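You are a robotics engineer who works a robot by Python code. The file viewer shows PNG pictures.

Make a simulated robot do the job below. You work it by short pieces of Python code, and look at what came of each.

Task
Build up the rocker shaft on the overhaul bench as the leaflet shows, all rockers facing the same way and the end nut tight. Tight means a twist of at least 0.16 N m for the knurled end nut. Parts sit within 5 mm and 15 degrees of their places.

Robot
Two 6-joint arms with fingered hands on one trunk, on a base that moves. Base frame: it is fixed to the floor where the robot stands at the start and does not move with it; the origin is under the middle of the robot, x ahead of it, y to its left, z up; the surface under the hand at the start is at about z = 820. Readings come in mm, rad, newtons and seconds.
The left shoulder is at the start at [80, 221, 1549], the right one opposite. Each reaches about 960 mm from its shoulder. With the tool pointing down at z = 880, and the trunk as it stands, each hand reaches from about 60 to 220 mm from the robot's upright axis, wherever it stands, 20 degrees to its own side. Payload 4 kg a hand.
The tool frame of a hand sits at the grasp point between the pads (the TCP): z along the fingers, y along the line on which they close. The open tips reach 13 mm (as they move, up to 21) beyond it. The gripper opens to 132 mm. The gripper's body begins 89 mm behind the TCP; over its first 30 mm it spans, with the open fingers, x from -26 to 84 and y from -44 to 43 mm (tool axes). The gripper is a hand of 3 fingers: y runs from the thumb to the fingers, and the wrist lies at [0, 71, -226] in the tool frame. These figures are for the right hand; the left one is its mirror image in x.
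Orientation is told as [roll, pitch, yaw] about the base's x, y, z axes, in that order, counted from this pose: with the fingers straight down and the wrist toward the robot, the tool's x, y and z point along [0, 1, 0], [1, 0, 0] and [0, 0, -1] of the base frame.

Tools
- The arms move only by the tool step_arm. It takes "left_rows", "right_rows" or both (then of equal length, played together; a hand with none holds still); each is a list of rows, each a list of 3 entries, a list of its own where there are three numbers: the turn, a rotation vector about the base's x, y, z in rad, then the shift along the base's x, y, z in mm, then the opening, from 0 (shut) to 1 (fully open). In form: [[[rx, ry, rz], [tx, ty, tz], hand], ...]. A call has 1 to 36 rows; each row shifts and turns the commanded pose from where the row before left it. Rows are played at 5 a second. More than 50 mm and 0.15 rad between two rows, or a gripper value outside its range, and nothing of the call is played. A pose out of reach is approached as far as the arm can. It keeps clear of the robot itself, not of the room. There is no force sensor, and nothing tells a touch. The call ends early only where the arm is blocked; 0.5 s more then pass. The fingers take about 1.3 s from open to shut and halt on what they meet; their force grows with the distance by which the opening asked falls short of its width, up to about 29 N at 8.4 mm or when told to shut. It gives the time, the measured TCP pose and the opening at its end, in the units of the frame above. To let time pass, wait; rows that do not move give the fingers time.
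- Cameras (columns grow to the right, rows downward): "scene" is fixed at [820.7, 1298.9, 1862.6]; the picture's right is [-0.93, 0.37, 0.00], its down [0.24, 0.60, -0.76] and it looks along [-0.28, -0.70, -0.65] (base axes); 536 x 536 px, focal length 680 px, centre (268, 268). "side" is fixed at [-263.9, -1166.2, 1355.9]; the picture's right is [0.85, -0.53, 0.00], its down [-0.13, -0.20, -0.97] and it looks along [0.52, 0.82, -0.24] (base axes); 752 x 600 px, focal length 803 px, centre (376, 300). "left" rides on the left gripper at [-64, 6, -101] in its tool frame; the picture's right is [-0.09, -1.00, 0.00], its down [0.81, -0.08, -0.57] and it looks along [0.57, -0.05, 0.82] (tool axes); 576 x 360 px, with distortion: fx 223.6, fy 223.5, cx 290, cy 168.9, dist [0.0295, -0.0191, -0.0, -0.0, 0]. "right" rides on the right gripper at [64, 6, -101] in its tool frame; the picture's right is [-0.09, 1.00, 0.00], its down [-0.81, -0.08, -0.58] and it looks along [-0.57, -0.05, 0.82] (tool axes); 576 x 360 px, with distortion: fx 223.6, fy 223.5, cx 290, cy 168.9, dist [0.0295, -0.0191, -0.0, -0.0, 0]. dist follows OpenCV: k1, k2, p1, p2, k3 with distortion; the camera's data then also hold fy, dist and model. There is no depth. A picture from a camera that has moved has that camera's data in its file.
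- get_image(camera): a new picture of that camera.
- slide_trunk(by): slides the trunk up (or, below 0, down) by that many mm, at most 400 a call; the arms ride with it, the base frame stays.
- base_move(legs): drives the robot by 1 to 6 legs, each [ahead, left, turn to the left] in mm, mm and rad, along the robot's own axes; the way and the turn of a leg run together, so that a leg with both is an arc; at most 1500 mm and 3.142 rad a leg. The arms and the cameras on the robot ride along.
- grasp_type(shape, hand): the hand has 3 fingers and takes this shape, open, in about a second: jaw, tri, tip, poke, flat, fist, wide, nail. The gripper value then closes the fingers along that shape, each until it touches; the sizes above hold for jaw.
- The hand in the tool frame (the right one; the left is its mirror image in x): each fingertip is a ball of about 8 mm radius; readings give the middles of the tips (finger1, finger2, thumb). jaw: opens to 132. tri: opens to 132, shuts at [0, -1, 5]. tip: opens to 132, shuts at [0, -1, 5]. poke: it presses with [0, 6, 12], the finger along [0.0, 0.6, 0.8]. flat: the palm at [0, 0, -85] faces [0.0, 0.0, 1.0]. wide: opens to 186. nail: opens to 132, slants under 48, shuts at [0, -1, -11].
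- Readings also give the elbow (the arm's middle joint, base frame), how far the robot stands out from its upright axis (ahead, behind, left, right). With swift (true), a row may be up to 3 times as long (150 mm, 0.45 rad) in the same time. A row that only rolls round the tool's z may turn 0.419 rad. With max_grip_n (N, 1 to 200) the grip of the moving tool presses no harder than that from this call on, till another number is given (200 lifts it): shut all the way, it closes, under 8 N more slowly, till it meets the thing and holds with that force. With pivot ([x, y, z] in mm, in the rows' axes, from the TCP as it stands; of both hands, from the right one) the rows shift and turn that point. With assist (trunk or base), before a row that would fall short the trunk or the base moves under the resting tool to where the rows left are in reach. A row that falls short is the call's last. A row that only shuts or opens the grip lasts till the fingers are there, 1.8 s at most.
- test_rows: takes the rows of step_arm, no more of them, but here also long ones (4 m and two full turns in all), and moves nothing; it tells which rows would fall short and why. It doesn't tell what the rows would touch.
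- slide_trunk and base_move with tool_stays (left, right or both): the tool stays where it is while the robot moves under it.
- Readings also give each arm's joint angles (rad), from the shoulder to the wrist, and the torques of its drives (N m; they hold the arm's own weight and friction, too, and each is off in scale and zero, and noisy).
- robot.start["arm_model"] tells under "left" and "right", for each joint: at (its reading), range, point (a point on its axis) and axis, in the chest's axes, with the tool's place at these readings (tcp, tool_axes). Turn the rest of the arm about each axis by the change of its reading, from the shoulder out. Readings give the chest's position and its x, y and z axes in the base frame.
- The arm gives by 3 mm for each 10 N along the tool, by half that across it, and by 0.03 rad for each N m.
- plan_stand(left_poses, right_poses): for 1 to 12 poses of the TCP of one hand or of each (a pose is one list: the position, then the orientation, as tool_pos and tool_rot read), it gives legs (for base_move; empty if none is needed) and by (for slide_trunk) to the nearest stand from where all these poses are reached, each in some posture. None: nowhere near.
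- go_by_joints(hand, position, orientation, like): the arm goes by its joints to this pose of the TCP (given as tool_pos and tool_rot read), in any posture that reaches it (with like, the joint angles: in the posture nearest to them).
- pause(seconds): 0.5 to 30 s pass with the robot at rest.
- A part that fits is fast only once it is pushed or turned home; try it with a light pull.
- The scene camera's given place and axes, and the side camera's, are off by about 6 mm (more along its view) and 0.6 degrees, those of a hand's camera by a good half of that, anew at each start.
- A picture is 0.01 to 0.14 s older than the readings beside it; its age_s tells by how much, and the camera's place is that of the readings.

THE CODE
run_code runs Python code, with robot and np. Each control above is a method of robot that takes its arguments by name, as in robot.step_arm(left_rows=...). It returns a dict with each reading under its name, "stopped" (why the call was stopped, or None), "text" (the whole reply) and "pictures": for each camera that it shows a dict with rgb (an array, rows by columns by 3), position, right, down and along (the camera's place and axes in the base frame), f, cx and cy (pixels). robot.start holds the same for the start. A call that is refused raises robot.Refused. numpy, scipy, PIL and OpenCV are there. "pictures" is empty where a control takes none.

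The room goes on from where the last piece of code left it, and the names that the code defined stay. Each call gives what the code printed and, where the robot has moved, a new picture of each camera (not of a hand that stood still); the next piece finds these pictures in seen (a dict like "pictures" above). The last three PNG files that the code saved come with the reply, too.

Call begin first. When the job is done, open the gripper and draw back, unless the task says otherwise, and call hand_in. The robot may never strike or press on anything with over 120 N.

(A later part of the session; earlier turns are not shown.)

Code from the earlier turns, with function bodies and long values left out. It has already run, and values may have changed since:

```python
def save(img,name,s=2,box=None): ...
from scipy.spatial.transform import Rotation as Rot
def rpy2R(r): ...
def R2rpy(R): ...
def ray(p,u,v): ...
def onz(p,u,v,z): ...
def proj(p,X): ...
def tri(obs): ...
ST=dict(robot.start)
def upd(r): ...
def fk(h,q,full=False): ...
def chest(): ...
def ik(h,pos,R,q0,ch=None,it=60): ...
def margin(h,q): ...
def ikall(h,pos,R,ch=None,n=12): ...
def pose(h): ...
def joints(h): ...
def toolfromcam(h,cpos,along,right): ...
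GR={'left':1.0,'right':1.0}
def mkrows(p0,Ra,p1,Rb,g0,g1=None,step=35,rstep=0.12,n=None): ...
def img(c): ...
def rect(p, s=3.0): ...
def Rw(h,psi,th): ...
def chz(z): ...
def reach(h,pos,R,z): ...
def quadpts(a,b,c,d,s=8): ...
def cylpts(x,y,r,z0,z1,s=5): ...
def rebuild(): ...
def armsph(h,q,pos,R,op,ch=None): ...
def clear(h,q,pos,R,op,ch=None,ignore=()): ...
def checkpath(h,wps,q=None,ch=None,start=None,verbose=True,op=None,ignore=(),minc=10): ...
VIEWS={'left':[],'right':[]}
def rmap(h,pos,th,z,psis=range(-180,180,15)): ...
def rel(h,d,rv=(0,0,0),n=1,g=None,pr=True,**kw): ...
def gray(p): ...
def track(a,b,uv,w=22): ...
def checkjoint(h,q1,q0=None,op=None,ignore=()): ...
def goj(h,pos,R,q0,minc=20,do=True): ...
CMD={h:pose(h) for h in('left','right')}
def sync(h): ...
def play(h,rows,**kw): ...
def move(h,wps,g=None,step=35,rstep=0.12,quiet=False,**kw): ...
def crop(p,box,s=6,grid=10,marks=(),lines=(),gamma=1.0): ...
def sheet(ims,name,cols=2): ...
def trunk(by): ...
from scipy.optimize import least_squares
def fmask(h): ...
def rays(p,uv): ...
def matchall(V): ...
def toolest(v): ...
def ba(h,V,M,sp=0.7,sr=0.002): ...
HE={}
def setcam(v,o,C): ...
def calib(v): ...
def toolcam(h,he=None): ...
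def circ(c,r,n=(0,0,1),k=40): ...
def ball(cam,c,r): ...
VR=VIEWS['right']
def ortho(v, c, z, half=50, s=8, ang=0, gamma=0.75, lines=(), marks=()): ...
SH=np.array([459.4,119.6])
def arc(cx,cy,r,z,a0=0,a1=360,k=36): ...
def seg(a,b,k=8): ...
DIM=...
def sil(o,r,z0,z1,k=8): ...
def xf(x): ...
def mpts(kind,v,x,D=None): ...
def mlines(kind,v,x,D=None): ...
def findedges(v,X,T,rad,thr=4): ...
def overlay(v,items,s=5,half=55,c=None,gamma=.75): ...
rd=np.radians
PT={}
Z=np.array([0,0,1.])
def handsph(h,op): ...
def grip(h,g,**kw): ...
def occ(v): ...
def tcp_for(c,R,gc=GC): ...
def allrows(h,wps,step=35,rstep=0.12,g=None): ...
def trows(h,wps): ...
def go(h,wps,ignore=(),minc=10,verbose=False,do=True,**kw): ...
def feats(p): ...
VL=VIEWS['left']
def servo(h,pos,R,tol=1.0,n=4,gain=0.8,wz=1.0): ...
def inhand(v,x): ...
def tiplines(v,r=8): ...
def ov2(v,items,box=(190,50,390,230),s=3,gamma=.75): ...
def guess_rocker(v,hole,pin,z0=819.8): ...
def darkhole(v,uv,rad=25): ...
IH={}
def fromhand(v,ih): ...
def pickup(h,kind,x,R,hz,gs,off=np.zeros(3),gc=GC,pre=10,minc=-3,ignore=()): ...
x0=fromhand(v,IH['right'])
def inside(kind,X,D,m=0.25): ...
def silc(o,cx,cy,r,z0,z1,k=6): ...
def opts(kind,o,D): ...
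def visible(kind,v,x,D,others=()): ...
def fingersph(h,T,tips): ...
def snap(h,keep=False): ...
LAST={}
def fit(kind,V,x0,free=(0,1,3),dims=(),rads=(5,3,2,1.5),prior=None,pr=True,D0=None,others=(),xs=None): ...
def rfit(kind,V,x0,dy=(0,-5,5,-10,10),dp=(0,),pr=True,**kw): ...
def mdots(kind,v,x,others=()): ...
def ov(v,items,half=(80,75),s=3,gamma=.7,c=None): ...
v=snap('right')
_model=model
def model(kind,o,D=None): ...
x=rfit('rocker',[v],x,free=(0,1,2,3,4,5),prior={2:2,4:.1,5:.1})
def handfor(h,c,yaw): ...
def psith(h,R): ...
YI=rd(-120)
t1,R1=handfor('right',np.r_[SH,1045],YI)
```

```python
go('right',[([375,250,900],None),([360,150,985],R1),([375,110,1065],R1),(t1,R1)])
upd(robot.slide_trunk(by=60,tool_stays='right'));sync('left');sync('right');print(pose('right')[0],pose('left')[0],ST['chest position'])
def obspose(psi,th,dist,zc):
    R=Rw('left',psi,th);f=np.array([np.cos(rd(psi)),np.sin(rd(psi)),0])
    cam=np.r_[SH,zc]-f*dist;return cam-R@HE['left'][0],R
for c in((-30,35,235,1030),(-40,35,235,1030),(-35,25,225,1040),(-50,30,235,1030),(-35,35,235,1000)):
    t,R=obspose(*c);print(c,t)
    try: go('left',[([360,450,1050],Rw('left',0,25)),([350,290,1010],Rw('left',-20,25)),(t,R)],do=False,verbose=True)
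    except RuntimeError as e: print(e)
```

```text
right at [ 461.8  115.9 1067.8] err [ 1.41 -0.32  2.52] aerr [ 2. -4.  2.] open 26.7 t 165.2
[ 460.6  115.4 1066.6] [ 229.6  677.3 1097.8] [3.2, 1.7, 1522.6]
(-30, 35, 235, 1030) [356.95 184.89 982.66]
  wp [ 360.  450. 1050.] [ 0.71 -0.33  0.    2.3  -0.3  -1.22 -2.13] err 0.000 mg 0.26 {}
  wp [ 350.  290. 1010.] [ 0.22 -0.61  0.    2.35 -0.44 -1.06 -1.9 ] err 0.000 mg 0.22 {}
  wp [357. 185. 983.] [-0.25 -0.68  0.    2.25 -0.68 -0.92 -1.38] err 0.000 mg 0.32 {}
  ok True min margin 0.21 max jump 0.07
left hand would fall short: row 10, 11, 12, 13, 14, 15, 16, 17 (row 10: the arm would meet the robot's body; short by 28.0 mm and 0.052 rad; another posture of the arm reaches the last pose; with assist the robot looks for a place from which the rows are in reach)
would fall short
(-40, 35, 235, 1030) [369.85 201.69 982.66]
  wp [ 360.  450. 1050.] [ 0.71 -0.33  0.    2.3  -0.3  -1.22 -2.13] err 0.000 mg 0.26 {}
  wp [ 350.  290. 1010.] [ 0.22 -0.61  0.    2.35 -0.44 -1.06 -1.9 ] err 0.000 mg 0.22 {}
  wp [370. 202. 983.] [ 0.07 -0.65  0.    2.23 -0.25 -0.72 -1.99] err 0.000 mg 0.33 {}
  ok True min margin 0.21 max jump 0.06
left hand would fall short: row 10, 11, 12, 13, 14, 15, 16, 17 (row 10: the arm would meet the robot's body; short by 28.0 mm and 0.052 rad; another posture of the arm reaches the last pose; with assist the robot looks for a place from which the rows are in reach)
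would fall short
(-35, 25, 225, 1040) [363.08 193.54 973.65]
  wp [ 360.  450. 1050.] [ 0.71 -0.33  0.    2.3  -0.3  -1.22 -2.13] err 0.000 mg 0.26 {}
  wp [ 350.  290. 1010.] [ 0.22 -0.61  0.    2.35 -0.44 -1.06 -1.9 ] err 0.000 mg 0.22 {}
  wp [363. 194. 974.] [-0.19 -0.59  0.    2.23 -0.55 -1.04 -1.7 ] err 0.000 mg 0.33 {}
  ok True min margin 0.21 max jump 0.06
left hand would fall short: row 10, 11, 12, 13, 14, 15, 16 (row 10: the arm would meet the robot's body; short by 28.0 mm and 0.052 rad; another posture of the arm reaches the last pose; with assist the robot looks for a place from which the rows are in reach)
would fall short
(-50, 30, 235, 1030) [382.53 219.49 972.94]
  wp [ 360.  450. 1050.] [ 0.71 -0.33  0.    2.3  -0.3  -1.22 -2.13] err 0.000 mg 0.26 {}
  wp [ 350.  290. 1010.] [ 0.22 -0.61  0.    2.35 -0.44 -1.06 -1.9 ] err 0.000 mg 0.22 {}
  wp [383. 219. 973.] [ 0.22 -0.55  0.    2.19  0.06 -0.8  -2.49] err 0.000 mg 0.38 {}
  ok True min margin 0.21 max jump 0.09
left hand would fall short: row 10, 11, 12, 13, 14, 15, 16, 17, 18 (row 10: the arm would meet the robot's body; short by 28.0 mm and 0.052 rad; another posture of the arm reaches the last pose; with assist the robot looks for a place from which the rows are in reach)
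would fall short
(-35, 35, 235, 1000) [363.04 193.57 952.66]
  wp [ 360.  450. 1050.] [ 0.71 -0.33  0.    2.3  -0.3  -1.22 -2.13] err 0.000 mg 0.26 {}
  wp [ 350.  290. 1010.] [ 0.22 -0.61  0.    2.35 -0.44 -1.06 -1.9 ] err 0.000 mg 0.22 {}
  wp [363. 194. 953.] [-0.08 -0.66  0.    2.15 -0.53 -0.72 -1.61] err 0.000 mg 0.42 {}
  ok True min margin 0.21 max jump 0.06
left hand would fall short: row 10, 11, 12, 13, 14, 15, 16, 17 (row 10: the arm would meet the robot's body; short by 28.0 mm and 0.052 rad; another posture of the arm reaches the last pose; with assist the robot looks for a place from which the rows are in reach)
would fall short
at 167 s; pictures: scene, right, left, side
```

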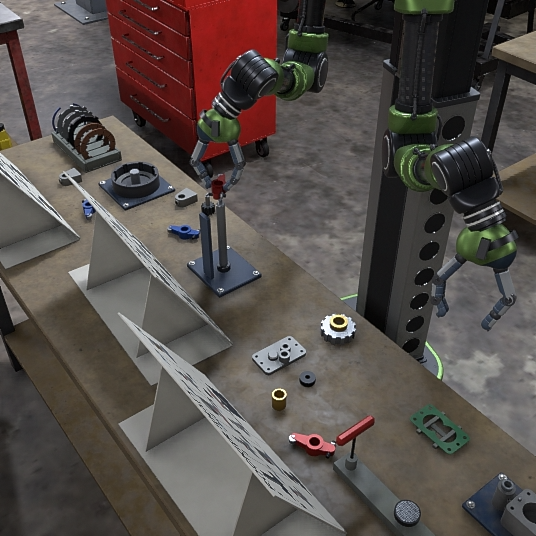

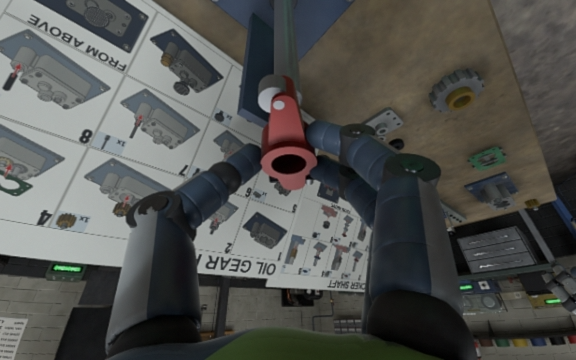

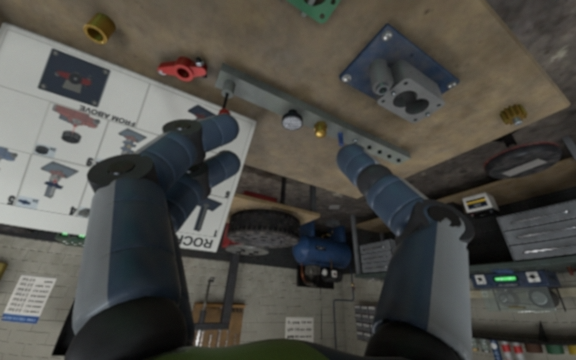

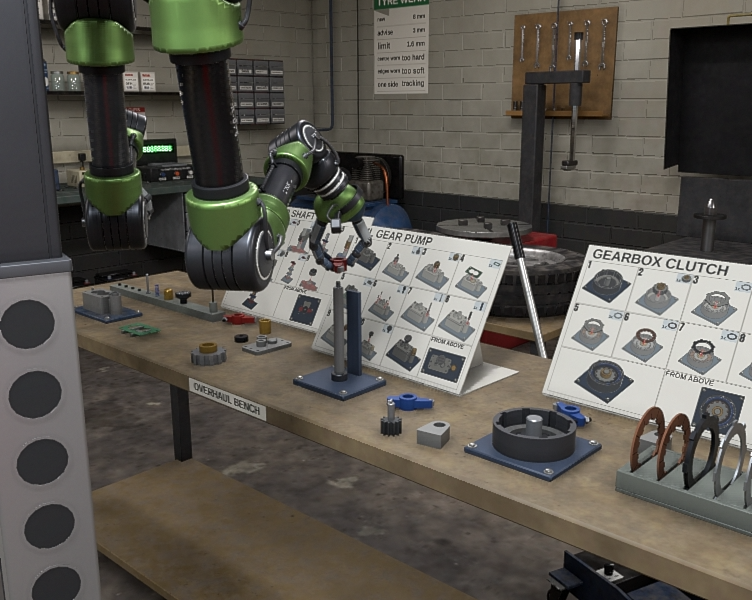

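```python
cands=[]
for H in(110,125,140):
  for zc in(1015,1045):
    cam=np.r_[SH,zc]+235*np.array([np.cos(rd(H)),np.sin(rd(H)),0]);d=np.r_[SH,1020]-cam;d/=np.linalg.norm(d)
    for dn in(0,15,28):
      al=Rot.from_rotvec(np.cross(d,-Z)/np.linalg.norm(np.cross(d,-Z))*rd(dn)).apply(d)
      for roll in range(0,360,30):
        right=Rot.from_rotvec(al*rd(roll)).apply(np.cross(al,Z))
        t,R=toolfromcam('left',cam,al,right)
        q,e=ik('left',t,R,[0.4,-0.2,0,2,0,-1,-1.5],it=30)
        if e<2e-3 and margin('left',q)>.25 and q[1]>-0.4 and q[5]<-.2:
            c=clear('left',q,t,R,132)
            if min(c.values())>25: cands.append((H,zc,dn,roll,t,R,q,min(c.values())))
for c in cands: print(c[:4],c[4],c[6],round(c[7]),np.round(psith('left',c[5])))
```

```text
(110, 1015, 15, 120) [414.44 228.41 983.45] [ 0.47  0.03  0.    1.65  0.48 -1.74 -2.48] 62 [-26.  20.]
(110, 1015, 28, 120) [410.99 237.9  957.85] [ 0.39  0.02  0.    1.67  0.26 -1.72 -2.43] 69 [-28.  10.]
(110, 1045, 15, 150) [414.38 234.48 996.79] [ 0.42 -0.15  0.    1.98  0.42 -1.47 -2.74] 83 [-48.  30.]
(110, 1045, 28, 150) [409.69 247.36 972.91] [ 0.31 -0.15  0.    1.98  0.17 -1.45 -2.7 ] 93 [-50.  18.]
(125, 1015, 0, 120) [ 390.2   209.65 1014.9 ] [ 0.62 -0.16  0.    1.81  0.75 -1.65 -2.38] 55 [-5. 30.]
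(125, 1015, 0, 150) [ 391.88  210.77 1012.75] [ 0.63 -0.35  0.    2.01  0.79 -1.28 -2.73] 73 [-25.  50.]
(125, 1015, 15, 120) [387.81 213.07 983.45] [ 0.52 -0.16  0.    1.84  0.49 -1.65 -2.29] 60 [-11.  20.]
(125, 1015, 15, 150) [389.17 214.64 981.35] [ 0.48 -0.34  0.    2.05  0.48 -1.26 -2.59] 86 [-31.  37.]
(125, 1015, 28, 120) [382.02 221.34 957.85] [ 0.43 -0.15  0.    1.85  0.26 -1.67 -2.21] 69 [-13.  10.]
(125, 1015, 28, 150) [383.11 223.3  955.93] [ 0.35 -0.32  0.    2.04  0.2  -1.28 -2.48] 92 [-34.  25.]
(125, 1045, 0, 120) [ 389.63  210.47 1029.48] [ 0.57 -0.16  0.    1.91  0.63 -1.72 -2.29] 44 [-8. 25.]
(125, 1045, 0, 150) [ 391.15  211.81 1027.33] [ 0.56 -0.34  0.    2.12  0.62 -1.33 -2.61] 64 [-28.  44.]
(125, 1045, 15, 120) [384.97 217.12 998.81] [ 0.47 -0.15  0.    1.93  0.36 -1.74 -2.21] 52 [-12.  15.]
(125, 1045, 15, 150) [386.18 218.91 996.79] [ 0.4  -0.33  0.    2.13  0.31 -1.35 -2.5 ] 79 [-33.  30.]
(125, 1045, 28, 150) [378.32 230.14 972.91] [ 0.28 -0.3   0.    2.11  0.05 -1.4  -2.41] 90 [-35.  18.]
(140, 1015, 0, 120) [ 369.25  188.67 1014.9 ] [ 0.66 -0.38  0.    1.98  0.73 -1.47 -2.24] 49 [10. 30.]
(140, 1015, 15, 120) [366.06 191.35 983.45] [ 0.53 -0.36  0.    2.01  0.46 -1.5  -2.08] 54 [ 4. 20.]
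(140, 1015, 28, 120) [358.32 197.85 957.85] [ 0.42 -0.32  0.    2.    0.24 -1.58 -1.96] 69 [ 2. 10.]
(140, 1045, 0, 120) [ 368.49  189.31 1029.48] [ 0.59 -0.37  0.    2.09  0.6  -1.55 -2.11] 39 [ 7. 25.]
(140, 1045, 15, 120) [362.27 194.54 998.81] [ 0.46 -0.34  0.    2.09  0.33 -1.62 -1.98] 45 [ 3. 15.]
(140, 1045, 28, 120) [352.1  203.07 974.7 ] [ 0.36 -0.3   0.    2.06  0.12 -1.72 -1.89] 62 [1. 5.]
at 167 s; pictures: none, as the robot has not moved
```

```python
grip('left',1.0)
for key in((125,1015,15,150),(125,1015,15,120),(110,1045,15,150)):
    c=[c for c in cands if c[:4]==key][0];OBS=(c[4],c[5])
    wpo=[([380,500,1050],Rw('left',0,20)),([410,320,1000],Rw('left',-15,20)),OBS]
    try: go('left',wpo);print(key);break
    except RuntimeError as e: print(e)
def look(kind,free=range(6),prior={2:1.5,3:.05,4:.05,5:.05},others=(),shl=60,shz=0,dy=(0,),show=True,dp=(0,)):
    a=snap('right');b=snap('left');out=[]
    xp=fromhand(a,IH['right'])
    # shaft as seen by each camera: shift that camera's place so that the shaft is where it is known to be
    for v in(a,b):
        xs=np.r_[SH,1013.5+shz,0,0,0]
        xs2=fit('shaft',[v],xs,free=(0,1),prior={0:1.5,1:1.5},D0=dict(shl=shl),others=[(kind,xp)]+list(others),pr=False,rads=(4,2.5,1.5))
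        d=xs[:3]-xs2[:3];u=np.r_[(xs[:2]-v['position'][:2]),0];u/=np.linalg.norm(u);d-=u*(d@u)
        v['position']=v['position']+d;v['dlat']=d;v['sc']=LAST['score']
        if v is a: a['T']=(a['T'][0]+d,a['T'][1])
    xp=fromhand(a,IH['right']);sx=('shaft',np.r_[SH,1013.5,0,0,0])
    x=rfit(kind,[a,b],xp,dy=dy,dp=dp,free=free,prior=prior,others=[sx]+list(others),rads=(4,2.5,1.5))
    print('  off axis',x[:2]-SH,'cam shifts',a['dlat'][:2],b['dlat'][:2],'scores %.0f %.0f'%(a['sc'],b['sc']),'in hand',inhand(a,x)[0])
    if show: sheet([ov(a,[(kind,x),sx]+list(others),half=(65,85),s=3.4,c=x[:3]+[0,0,2]),ov(b,[(kind,x),sx]+list(others),half=(55,48),s=6,c=x[:3]+[0,0,2])],'a.png')
    return a,b,x
a,b,x=look('rocker',dy=(0,-3,3))
```

```text
left open 132.0 [[-11.9, 75.4, 5.1], [11.9, 73.7, 5.5], [-0.1, -76.1, 3.9]]
left at [387.8 213.1 982.1] err [-1.37 -1.54  0.75] aerr [-1. -2.  3.] open 132.0 t 173.6
(125, 1015, 15, 150)
rocker xyz [ 460.59  119.24 1047.42] yaw/tilt [-119.2     1.8    -0.18]  med 0.36 inl 163/307
  off axis [ 1.19 -0.36] cam shifts [ 0.01 -0.01] [0.54 0.38] scores 27 41 in hand [ 4.94  2.4  19.65]
at 174 s; pictures: scene, left, side, a.png
```

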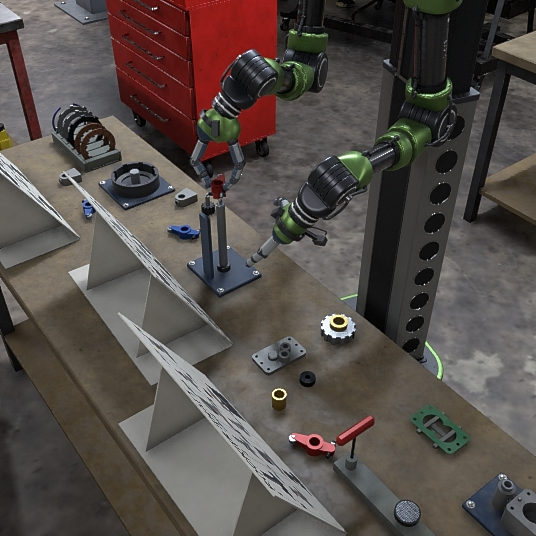

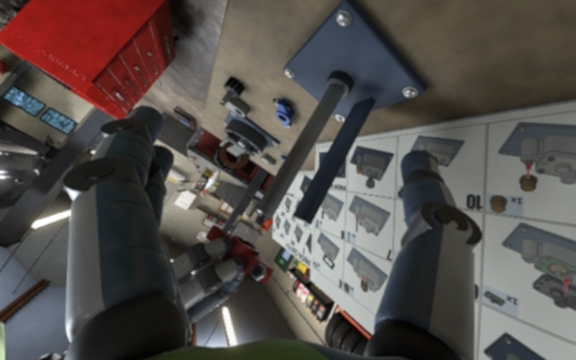

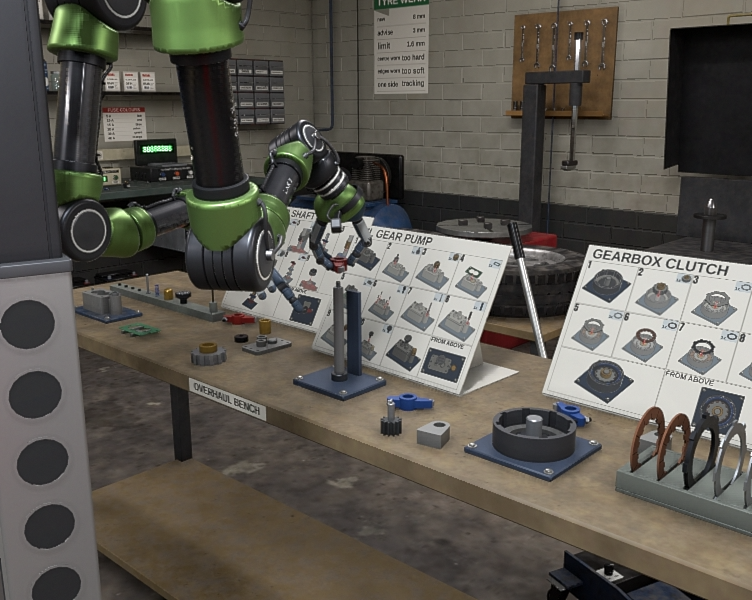

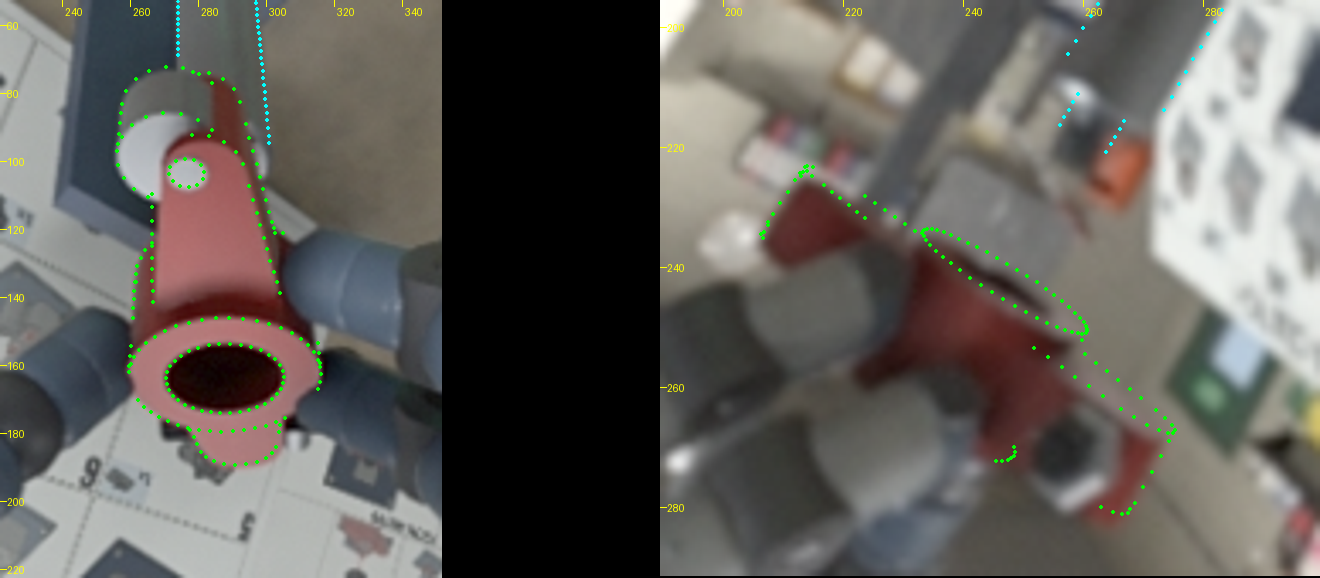

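```python
DIM.update(p0=37.6,p1=45.7,pwid=15.9,pz=-14.5,pyaw=15.0,st=11.4,plat=0.0)
_model2=model;_inside=inside
def model(kind,o,D=None):
    D=DIM if D is None else D
    L=_model2(kind,o,D)
    if kind=='shaft':
        a=rd(D['pyaw']);f=np.array([np.cos(a),np.sin(a),0]);l=np.array([-f[1],f[0],0])
        C=[f*p+l*(s*D['pwid']+D['plat']) for p,s in((D['p0'],1),(D['p0'],-1),(D['p1'],-1),(D['p1'],1))]
        for i in range(4):
            L.append(seg(C[i]+Z*(D['pz']-2),C[i]+Z*(D['pz']-D['shl']),12))
            u,w=C[i]+Z*D['pz'],C[(i+1)%4]+Z*D['pz'];d=(w-u)/np.linalg.norm(w-u)
            L.append(seg(u+1.5*d,w-1.5*d,12 if i%2==0 else 3))
        av=np.degrees(np.arctan2(o[1],o[0]))
        L.append(arc(0,0,D['str']-.4,D['st'],av+120,av+240,5))
    return L
def inside(kind,X,D,m=0.25):
    o=_inside(kind,X,D,m)
    if kind=='shaft':
        a=rd(D['pyaw']);u=X[...,0]*np.cos(a)+X[...,1]*np.sin(a);w=-X[...,0]*np.sin(a)+X[...,1]*np.cos(a)-D['plat']
        o=o|(u>D['p0']+m)&(u<D['p1']-m)&(np.abs(w)<D['pwid']-m)&(X[...,2]<D['pz']-m)
    return o
ds=('p0','p1','pwid','pz','pyaw','shr','plat')
xs=fit('shaft',VR[:5],np.r_[SH,1013.5],free=(0,1),dims=ds,rads=(2,1.5,1.5));DIM.update({k:float(LAST['D'][k]) for k in ds});SH=xs[:2].copy()
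def register(v,others=(),shl=60,pr=False):
    xs=np.r_[SH,1013.5,0,0,0]
    x2=fit('shaft',[v],xs,free=(0,1,2),prior={0:1.,1:1.,2:1.},D0=dict(shl=shl),others=others,pr=pr,rads=(4,2.5,1.5))
    d=xs[:3]-x2[:3];v['position']=v['position']+d;v['dlat']=d;v['sc']=LAST['score'];v['T']=(v['T'][0]+d,v['T'][1])
    n=len(v['tips'])*17;v['sph']=(np.vstack([v['sph'][0][:n]+d,v['sph'][0][n:]]),v['sph'][1])
    return v
SX=('shaft',np.r_[SH,1013.5,0,0,0])
def look(kind,free=range(6),prior={2:1.5,3:.05,4:.05,5:.05},others=(),shl=60,dy=(0,),show=True,dp=(0,),name='a.png'):
    a=snap('right');b=snap('left')
    xp=fromhand(a,IH['right'])
    for v in(a,b): register(v,[(kind,xp)]+list(others),shl)
    xp=fromhand(a,IH['right'])
    x=rfit(kind,[a,b],xp,dy=dy,dp=dp,free=free,prior=prior,others=[SX]+list(others),rads=(3,2,1.5))
    print('  off axis',x[:2]-SH,'cam shifts',a['dlat'],b['dlat'],'scores %.0f %.0f'%(a['sc'],b['sc']),'in hand',inhand(a,x)[0])
    if show: sheet([ov(a,[(kind,x),SX]+list(others),half=(65,85),s=3.4,c=x[:3]+[0,0,2]),ov(b,[(kind,x),SX]+list(others),half=(55,48),s=6,c=x[:3]+[0,0,-5])],name)
    return a,b,x
a,b,x=look('rocker',dy=(0,-3,3))
fit('rocker',[a],x,free=range(6),others=[SX],rads=(2,1.5))
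fit('rocker',[b],x,free=(0,1,2),prior={0:1,1:1},others=[SX],rads=(2,1.5))
```

```text
shaft xyz [ 459.38  119.75 1013.5 ] yaw/tilt [0. 0. 0.] {'p0': 37.57, 'p1': 45.95, 'pwid': 15.7, 'pz': -14.54, 'pyaw': 15.51, 'shr': 9.89, 'plat': -0.26} med 0.17 inl 569/627
rocker xyz [ 460.35  118.77 1047.5 ] yaw/tilt [-119.27    1.73   -0.3 ]  med 0.26 inl 206/306
  off axis [ 0.97 -0.99] cam shifts [-0.52 -0.79  0.44] [ 0.29  1.08 -1.42] scores 63 75 in hand [ 4.69  2.29 20.14]
rocker xyz [ 460.42  118.92 1047.38] yaw/tilt [-119.25    1.88   -0.28]  med 0.17 inl 139/187
rocker xyz [ 461.8   117.47 1047.91] yaw/tilt [-119.27    1.73   -0.3 ]  med 0.28 inl 72/117
at 174 s; pictures: a.png
```

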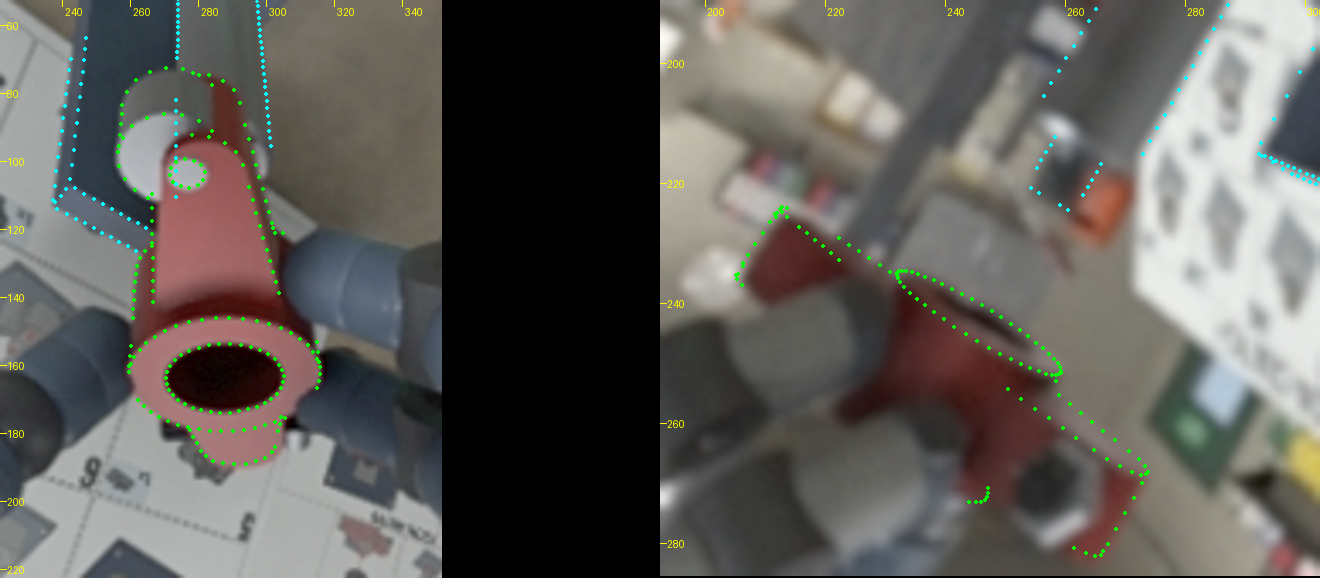

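```python
def correct(x,z,yaw=None,gain=1.0,tg=1.0,xy=None,step=8,**kw):
    """move the hand so that the part (pose x) stands upright on the axis with its bottom at z"""
    c,Q=xf(x);t,R=LASTV['T'];xy=SH if xy is None else xy
    rv=-np.array([x[4],x[5],0])*tg
    if yaw is not None: rv[2]=(yaw-x[3]+np.pi)%(2*np.pi)-np.pi
    dR=Rot.from_rotvec(rv).as_matrix()
    d=np.r_[(xy-c[:2])*gain,0]+(dR@(t-c)-(t-c));dz=z-c[2]
    n=max(1,int(np.ceil(abs(dz)/step)));g=GR['right']
    rows=[[rv.tolist(),d.tolist(),g]]+([[[0,0,0],[0,0,dz/n],g]]*n if abs(dz)>.3 else [])
    play('right',rows,**kw)
def lk(kind,**kw):
    global LASTV
    a,b,x=look(kind,**kw);LASTV=a;IH['right']=inhand(a,x);return x
LASTV=a;IH['right']=inhand(a,x)
correct(x,1030,YI);x=lk('rocker',show=False)
correct(x,1018,gain=.8,tg=.7);x=lk('rocker')
```

```text
rocker xyz [ 459.93  118.87 1030.09] yaw/tilt [-120.02    0.02   -0.96]  med 0.38 inl 179/297
  off axis [ 0.55 -0.89] cam shifts [-0.19 -0.87  1.21] [-0.33  0.87 -0.98] scores 59 73 in hand [ 4.39  1.98 20.26]
rocker xyz [ 459.18  120.   1018.63] yaw/tilt [-120.16   -0.21    0.17]  med 0.26 inl 199/295
  off axis [-0.2   0.25] cam shifts [ 0.44 -0.52  1.17] [-0.44  1.03 -0.91] scores 41 71 in hand [ 4.77  1.97 19.96]
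at 176 s; pictures: scene, right, side, a.png
```

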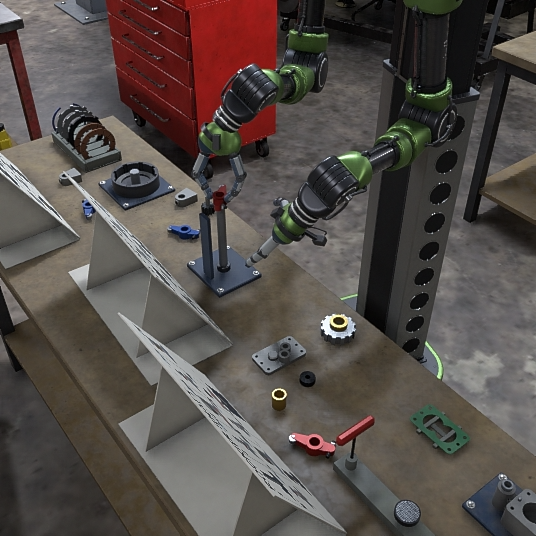

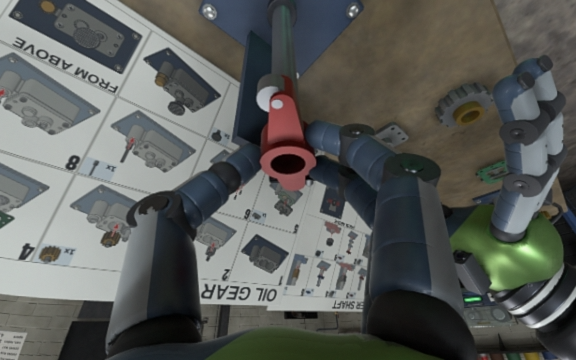

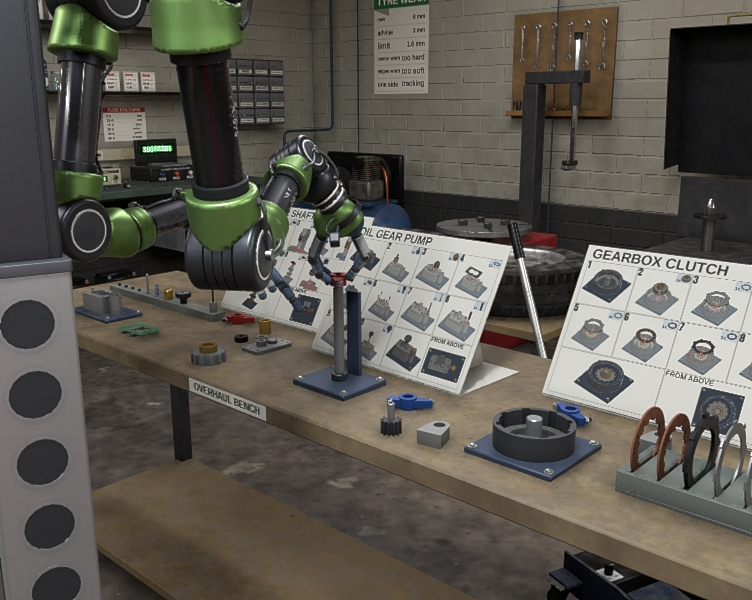

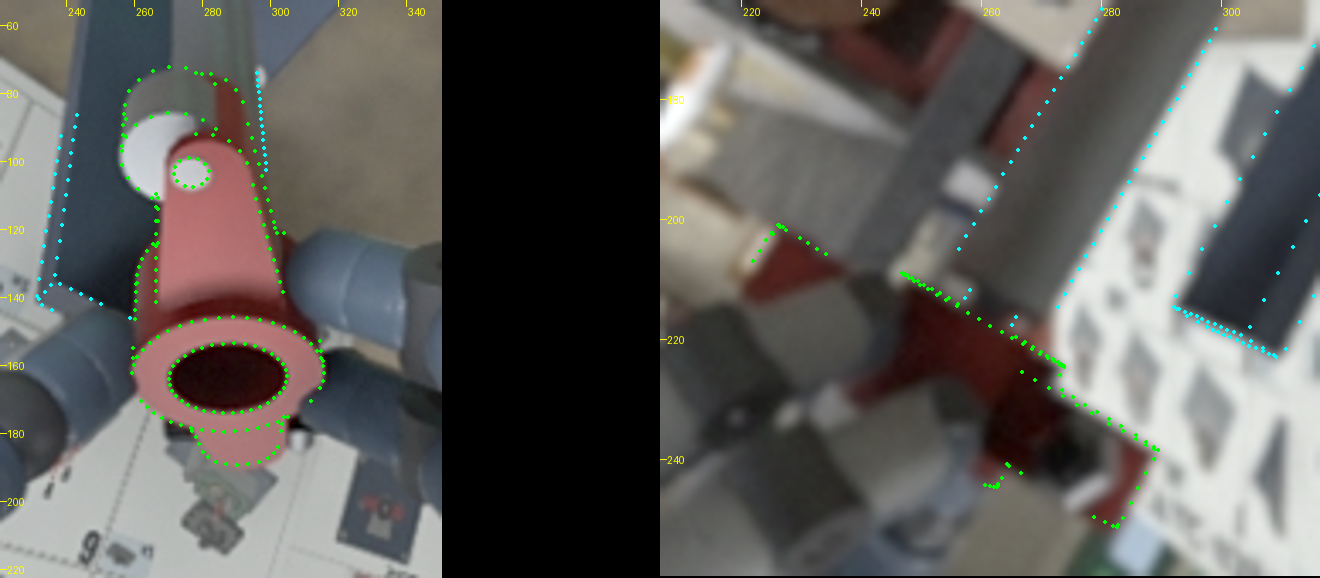

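```python
rel('right',[0,0,-8],n=3);x=lk('rocker',show=False)
if x[2]<1012.3:
    rel('right',[0,0,-8],n=3);x=lk('rocker')
else: x=lk('rocker')
```

```text
cmd [ 0  0 -8] got [ 0.5 -0.5 -7.5] rot [ 2. -1. -0.] pos [ 460.   117.1 1030.3] open 26.4 t 176.9
rocker xyz [ 458.91  118.8  1009.8 ] yaw/tilt [-120.01    0.06    0.91]  med 0.36 inl 179/287
  off axis [-0.47 -0.96] cam shifts [-0.05 -1.21 -0.73] [-0.69  1.2  -0.86] scores 34 69 in hand [ 5.16  2.27 19.21]
cmd [ 0  0 -8] got [ 0.1 -1.1 -7.8] rot [0. 0. 0.] pos [ 460.1  116.  1022.5] open 26.4 t 177.9
rocker xyz [ 458.35  118.73 1002.2 ] yaw/tilt [-120.04    0.46    0.45]  med 0.38 inl 170/269
  off axis [-1.03 -1.03] cam shifts [ 0.23 -0.04 -0.01] [-1.05  1.59 -0.84] scores 33 65 in hand [ 5.03  2.22 19.11]
at 178 s; pictures: scene, right, side, a.png
```

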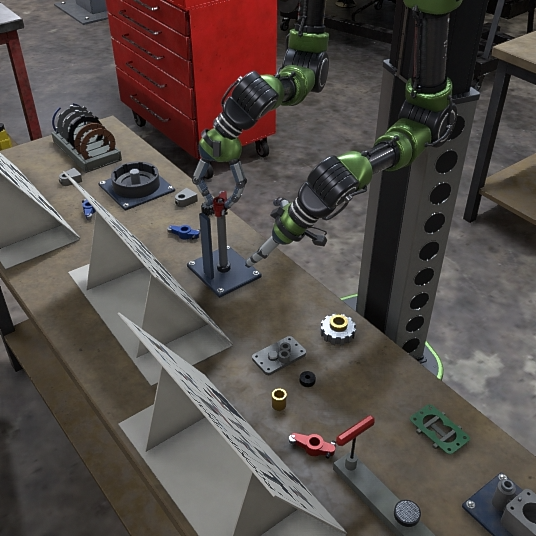

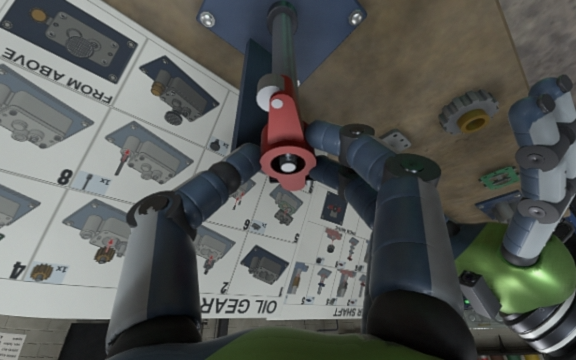

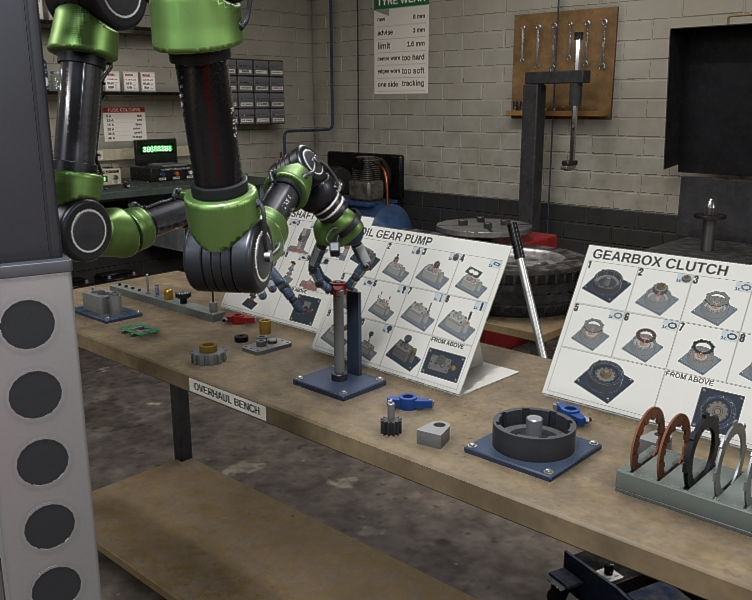

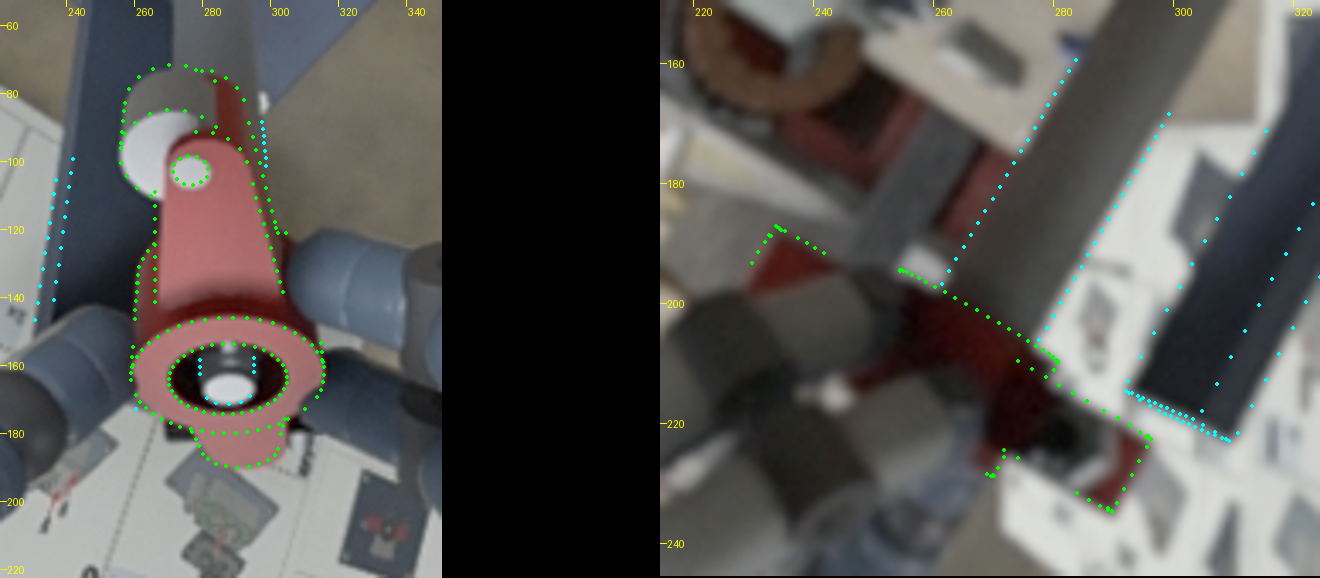

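```python
u=VR[4];f_=np.r_[SH-u['position'][:2],0];f_/=np.linalg.norm(f_)
for nm,uv in(('collar top',(286,104)),('collar bottom',(286,94))):
    o,d=ray(u,*uv);s=((np.r_[SH,0]-f_*14-o)@f_)/(d@f_);print(nm,(o+s*d)[2])
t,R=CMD['right'];checkpath('right',[(t-[0,0,162],R)])
def slide(kind,zto,step=28,others=()):
    global LASTV
    while True:
        a=snap('right');xp=fromhand(a,IH['right'])
        x=fit(kind,[a],xp,free=range(6),prior={0:2,1:2,2:2,3:.05,4:.05,5:.05},others=[('shaft',np.r_[xp[:2],1013.5,0,0,0])],rads=(4,2.5,1.5),pr=False)
        ih=inhand(a,x);dev=ih[0]-IH['right'][0];da=np.degrees(Rot.from_matrix(ih[1]@IH['right'][1].T).magnitude())
        lag=a['T'][0]-CMD['right'][0]
        print('z %.1f'%xp[2],'axis',x[:2]-SH,'shift in hand',dev,'turn %.1f'%da,'lag',lag,'open',ST['right_opening'])
        LASTV=a
        if np.linalg.norm(dev)>3 or da>4 or lag[2]>5: print('CHECK');return x,False
        if xp[2]<zto+1.2: return x,True
        dz=max(zto-xp[2],-step);rel('right',[0,0,dz],n=max(1,int(np.ceil(-dz/6))),pr=False)
```

```text
collar top 844.139006178246
collar bottom 827.8706599323854
  wp [459. 118. 859.] [-0.83  0.12  0.    1.31 -0.7  -1.06 -1.43] err 0.000 mg 0.95 {'shaft': 3, 'post': 10, 'plate': 13, 'bench': 21, 'other': 32}
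  ok False min margin 0.60 max jump 0.06
at 178 s; pictures: none, as the robot has not moved
```

```python
x,ok=slide('rocker',853)
a=snap('right');b=snap('left');b['position']=b['position']+[-0.5,1.2,-1]
sheet([crop(a,(190,40,390,340),2,grid=20,gamma=.7),crop(b,(240,10,440,210),3,grid=20,gamma=.7,marks=[tuple(p) for p in mdots('rocker',b,x)])],'a.png')
```

```text
z 1002.2 axis [-0.81 -0.37] shift in hand [-0.41 -0.1   1.09] turn 0.2 lag [-0.15 -1.65  0.76] open 26.4
z 974.8 axis [-0.23 -0.26] shift in hand [-0.38 -0.22  0.93] turn 0.4 lag [ 0.33 -1.45  1.38] open 26.4
z 946.2 axis [-1.32 -0.76] shift in hand [-0.44 -0.13  1.34] turn 1.3 lag [-0.73 -2.14  0.72] open 26.4
z 919.0 axis [-0.6   0.31] shift in hand [-0.22 -0.2   1.01] turn 2.0 lag [ 0.08 -0.76  1.58] open 26.4
z 891.2 axis [0.65 0.83] shift in hand [ 0.01 -0.19  0.96] turn 2.2 lag [ 1.45 -0.03  1.79] open 26.4
z 863.5 axis [0.56 1.08] shift in hand [-0.21 -0.2   1.17] turn 0.7 lag [ 1.24 -0.03  2.  ] open 26.5
z 852.9 axis [-0.55  0.04] shift in hand [-0.19  0.43  1.17] turn 1.0 lag [ 0.69 -1.36  1.95] open 25.7
at 186 s; pictures: scene, right, side, a.png
```

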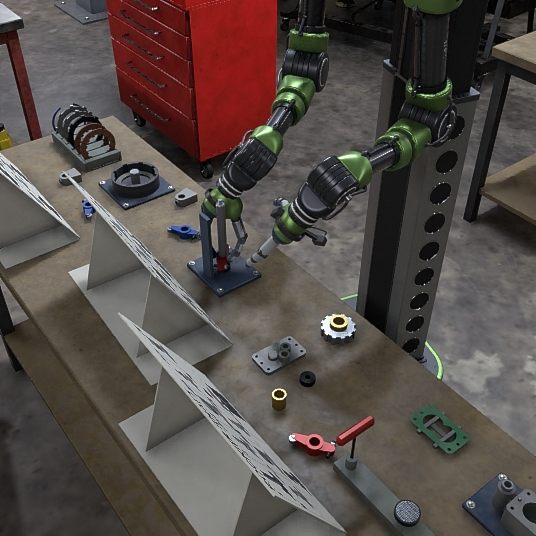

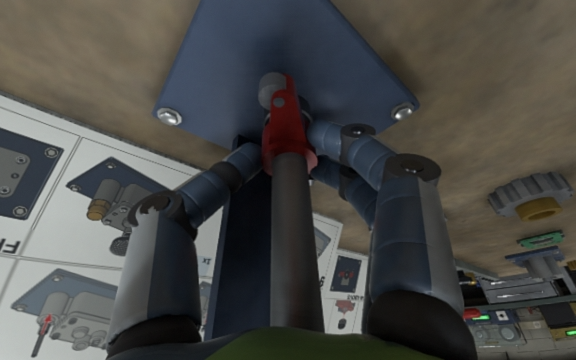

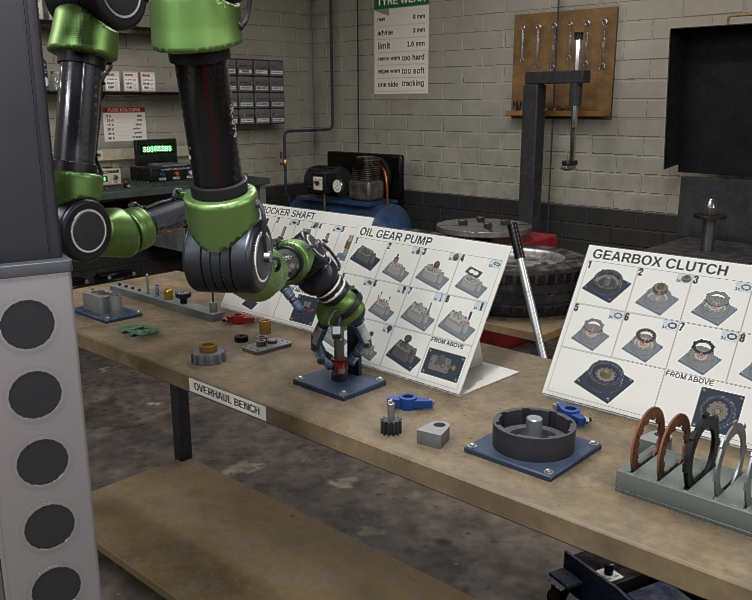

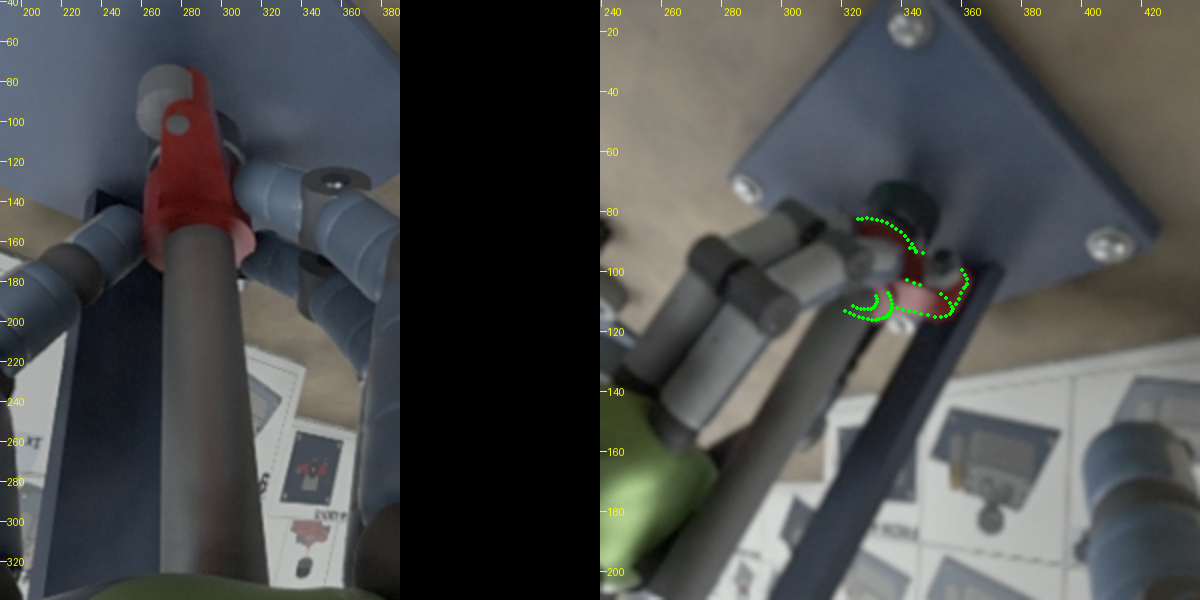

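```python
ims=[]
for u in(VR[4],VR[0],VL[6]):
    L=[(proj(u,circ(np.r_[SH,z],15)),c) for z,c in((828,'cyan'),(838,'lime'),(842,'yellow'))]
    cu,cv=proj(u,np.r_[SH,835]);ims.append(crop(u,(int(cu-25),int(cv-25),int(cu+25),int(cv+25)),9,grid=0,lines=L,gamma=.5))
sheet(ims,'a.png',3)
x,ok=slide('rocker',845)
```

```text
z 852.9 axis [-0.59 -0.02] shift in hand [-0.13  0.43  1.14] turn 0.9 lag [ 0.69 -1.36  1.95] open 25.7
z 845.7 axis [-0.53  1.19] shift in hand [-0.13  0.16  0.91] turn 1.2 lag [0.53 0.05 2.61] open 26.1
at 187 s; pictures: scene, right, side, a.png
```

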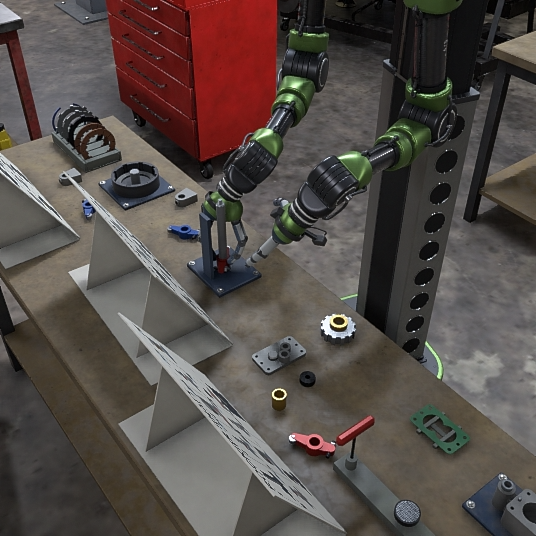

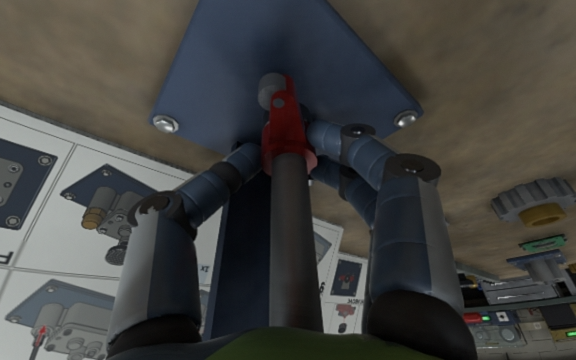

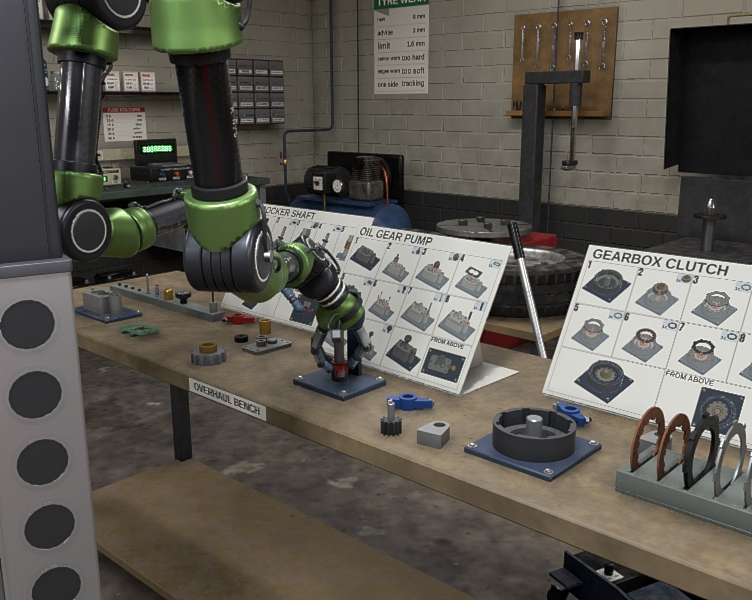

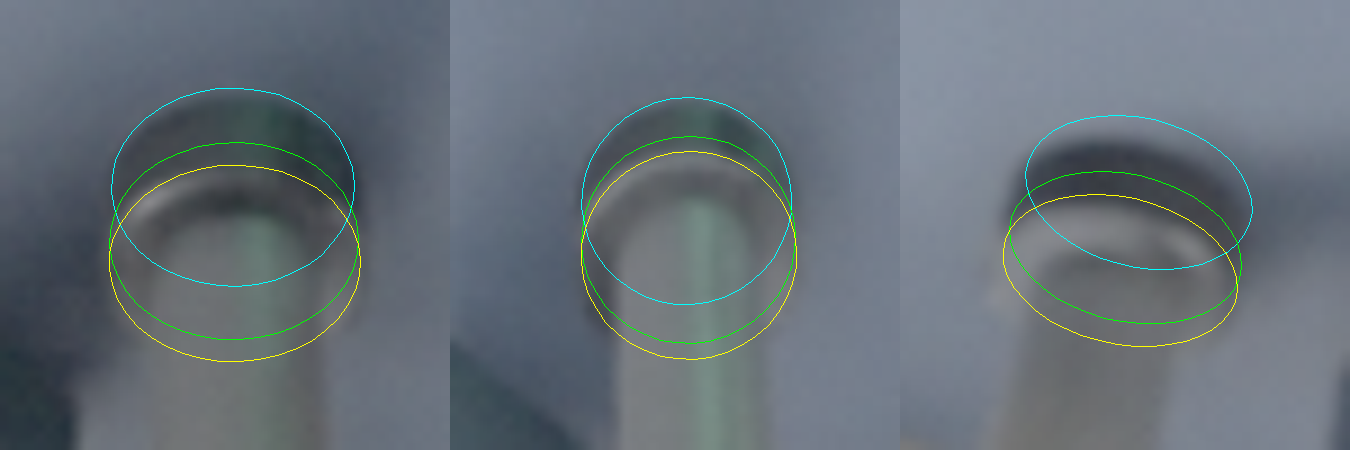

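```python
YF=rd(15.3-90)
def seated(kind,v,z,yaw,others=(),dy=(0,-5,5),pr=True):
    x=rfit(kind,[v],np.r_[SH,z,yaw,0,0],dy=dy,free=(0,1,2,3),prior={0:.8,1:.8,2:2.5},others=[SX]+list(others),rads=(4,2.5,1.5),pr=pr);return x
def orbit(h,ang,step=0.1):
    t,R=CMD[h];n=max(1,int(np.ceil(abs(ang)/step)));C=np.r_[SH,0];W=[]
    for i in range(1,n+1):
        Q=Rot.from_rotvec([0,0,ang*i/n]).as_matrix();W.append((C+Q@(t-C),Q@R))
    return W
def hv(a): return np.array([np.cos(a),np.sin(a),0])
rel('right',[0,0,-2],pr=False)
grip('right',0.26);grip('right',0.33)
v=snap('right');x=seated('rocker',v,843,YI);zb=x[2]
R=Rw('right',np.degrees(x[3])+180,22)
tA=tcp_for(np.r_[SH,zb+12]+hv(x[3])*31,R,np.array([0,0,4.6]))
go('right',[(tA,R)],minc=2,step=8,verbose=True)
v=servo('right',tA,R,1.5,n=3)
grip('right',0.16)
v=snap('right');x=seated('rocker',v,zb,x[3])
W=orbit('right',YF-x[3]);checkpath('right',W[-1:],verbose=False);go('right',W,minc=2,do=False,verbose=True)
sheet([ov(v,[('rocker',x)],half=(90,90),s=3,gamma=.55)],'a.png',1)
```

```text
right open 34.3 [[11.6, 24.7, 5.2], [-11.1, 25.1, 5.5], [-0.3, -24.4, 4.3]]
right open 43.7 [[11.6, 29.6, 4.8], [-11.9, 29.1, 4.8], [0.1, -29.9, 3.7]]
rocker xyz [459.6  120.67 845.29] yaw/tilt [-120.38    0.      0.  ]  med 0.32 inl 105/146
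  wp [443.  92. 862.] [-0.81  0.01  0.    1.44 -0.7  -1.04 -1.42] err 0.000 mg 0.97 {'shaft': 10, 'post': 16, 'plate': 15, 'bench': 23, 'other': 41}
  ok True min margin 0.95 max jump 0.04
right at [442.6  92.6 861.8] err [-0.23  1.08  0.25] aerr [-0.  7.  7.] open 43.7 t 190.3
servo 0 err [-0.12  0.77 -0.11] aerr [-1.  7.  7.]
right open 21.5 [[11.7, 19.3, 5.0], [-11.9, 19.2, 5.1], [-0.3, -20.7, 4.1]]
rocker xyz [459.82 119.71 845.42] yaw/tilt [-124.44    0.      0.  ]  med 0.37 inl 97/140
  wp [446.  90. 862.] [-0.78  0.01  0.    1.44 -0.66 -0.96 -1.54] err 0.000 mg 1.05 {'shaft': 8, 'post': 38, 'plate': 14, 'bench': 23}
  wp [449.  89. 862.] [-0.74  0.    0.    1.45 -0.59 -0.88 -1.67] err 0.000 mg 1.12 {'shaft': 9, 'post': 35, 'plate': 14, 'bench': 23}
  wp [452.  88. 862.] [-0.71  0.    0.    1.45 -0.51 -0.81 -1.82] err 0.000 mg 1.12 {'shaft': 9, 'post': 31, 'plate': 14, 'bench': 23}
  wp [455.  87. 862.] [-0.67  0.01  0.    1.44 -0.41 -0.75 -1.98] err 0.000 mg 1.02 {'shaft': 9, 'post': 27, 'plate': 14, 'bench': 23}
  wp [458.  87. 862.] [-0.64  0.02  0.    1.43 -0.29 -0.71 -2.16] err 0.000 mg 0.84 {'shaft': 9, 'post': 24, 'plate': 14, 'bench': 23}
  wp [461.  87. 862.] [-0.61  0.03  0.    1.41 -0.16 -0.68 -2.36] err 0.000 mg 0.64 {'shaft': 9, 'post': 20, 'plate': 14, 'bench': 23}
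  wp [464.  87. 862.] [-0.58  0.05  0.    1.39 -0.02 -0.66 -2.56] err 0.000 mg 0.45 {'shaft': 8, 'post': 16, 'plate': 14, 'bench': 23}
  wp [467.  88. 862.] [-0.55  0.08  0.    1.37  0.12 -0.67 -2.75] err 0.000 mg 0.25 {'shaft': 8, 'post': 12, 'plate': 14, 'bench': 23}
  wp [470.  89. 862.] [-0.53  0.1   0.    1.33  0.26 -0.68 -2.94] err 0.000 mg 0.06 {'shaft': 9, 'post': 8, 'plate': 15, 'bench': 23}
  ok True min margin 0.06 max jump 0.10
at 192 s; pictures: scene, right, side, a.png
```

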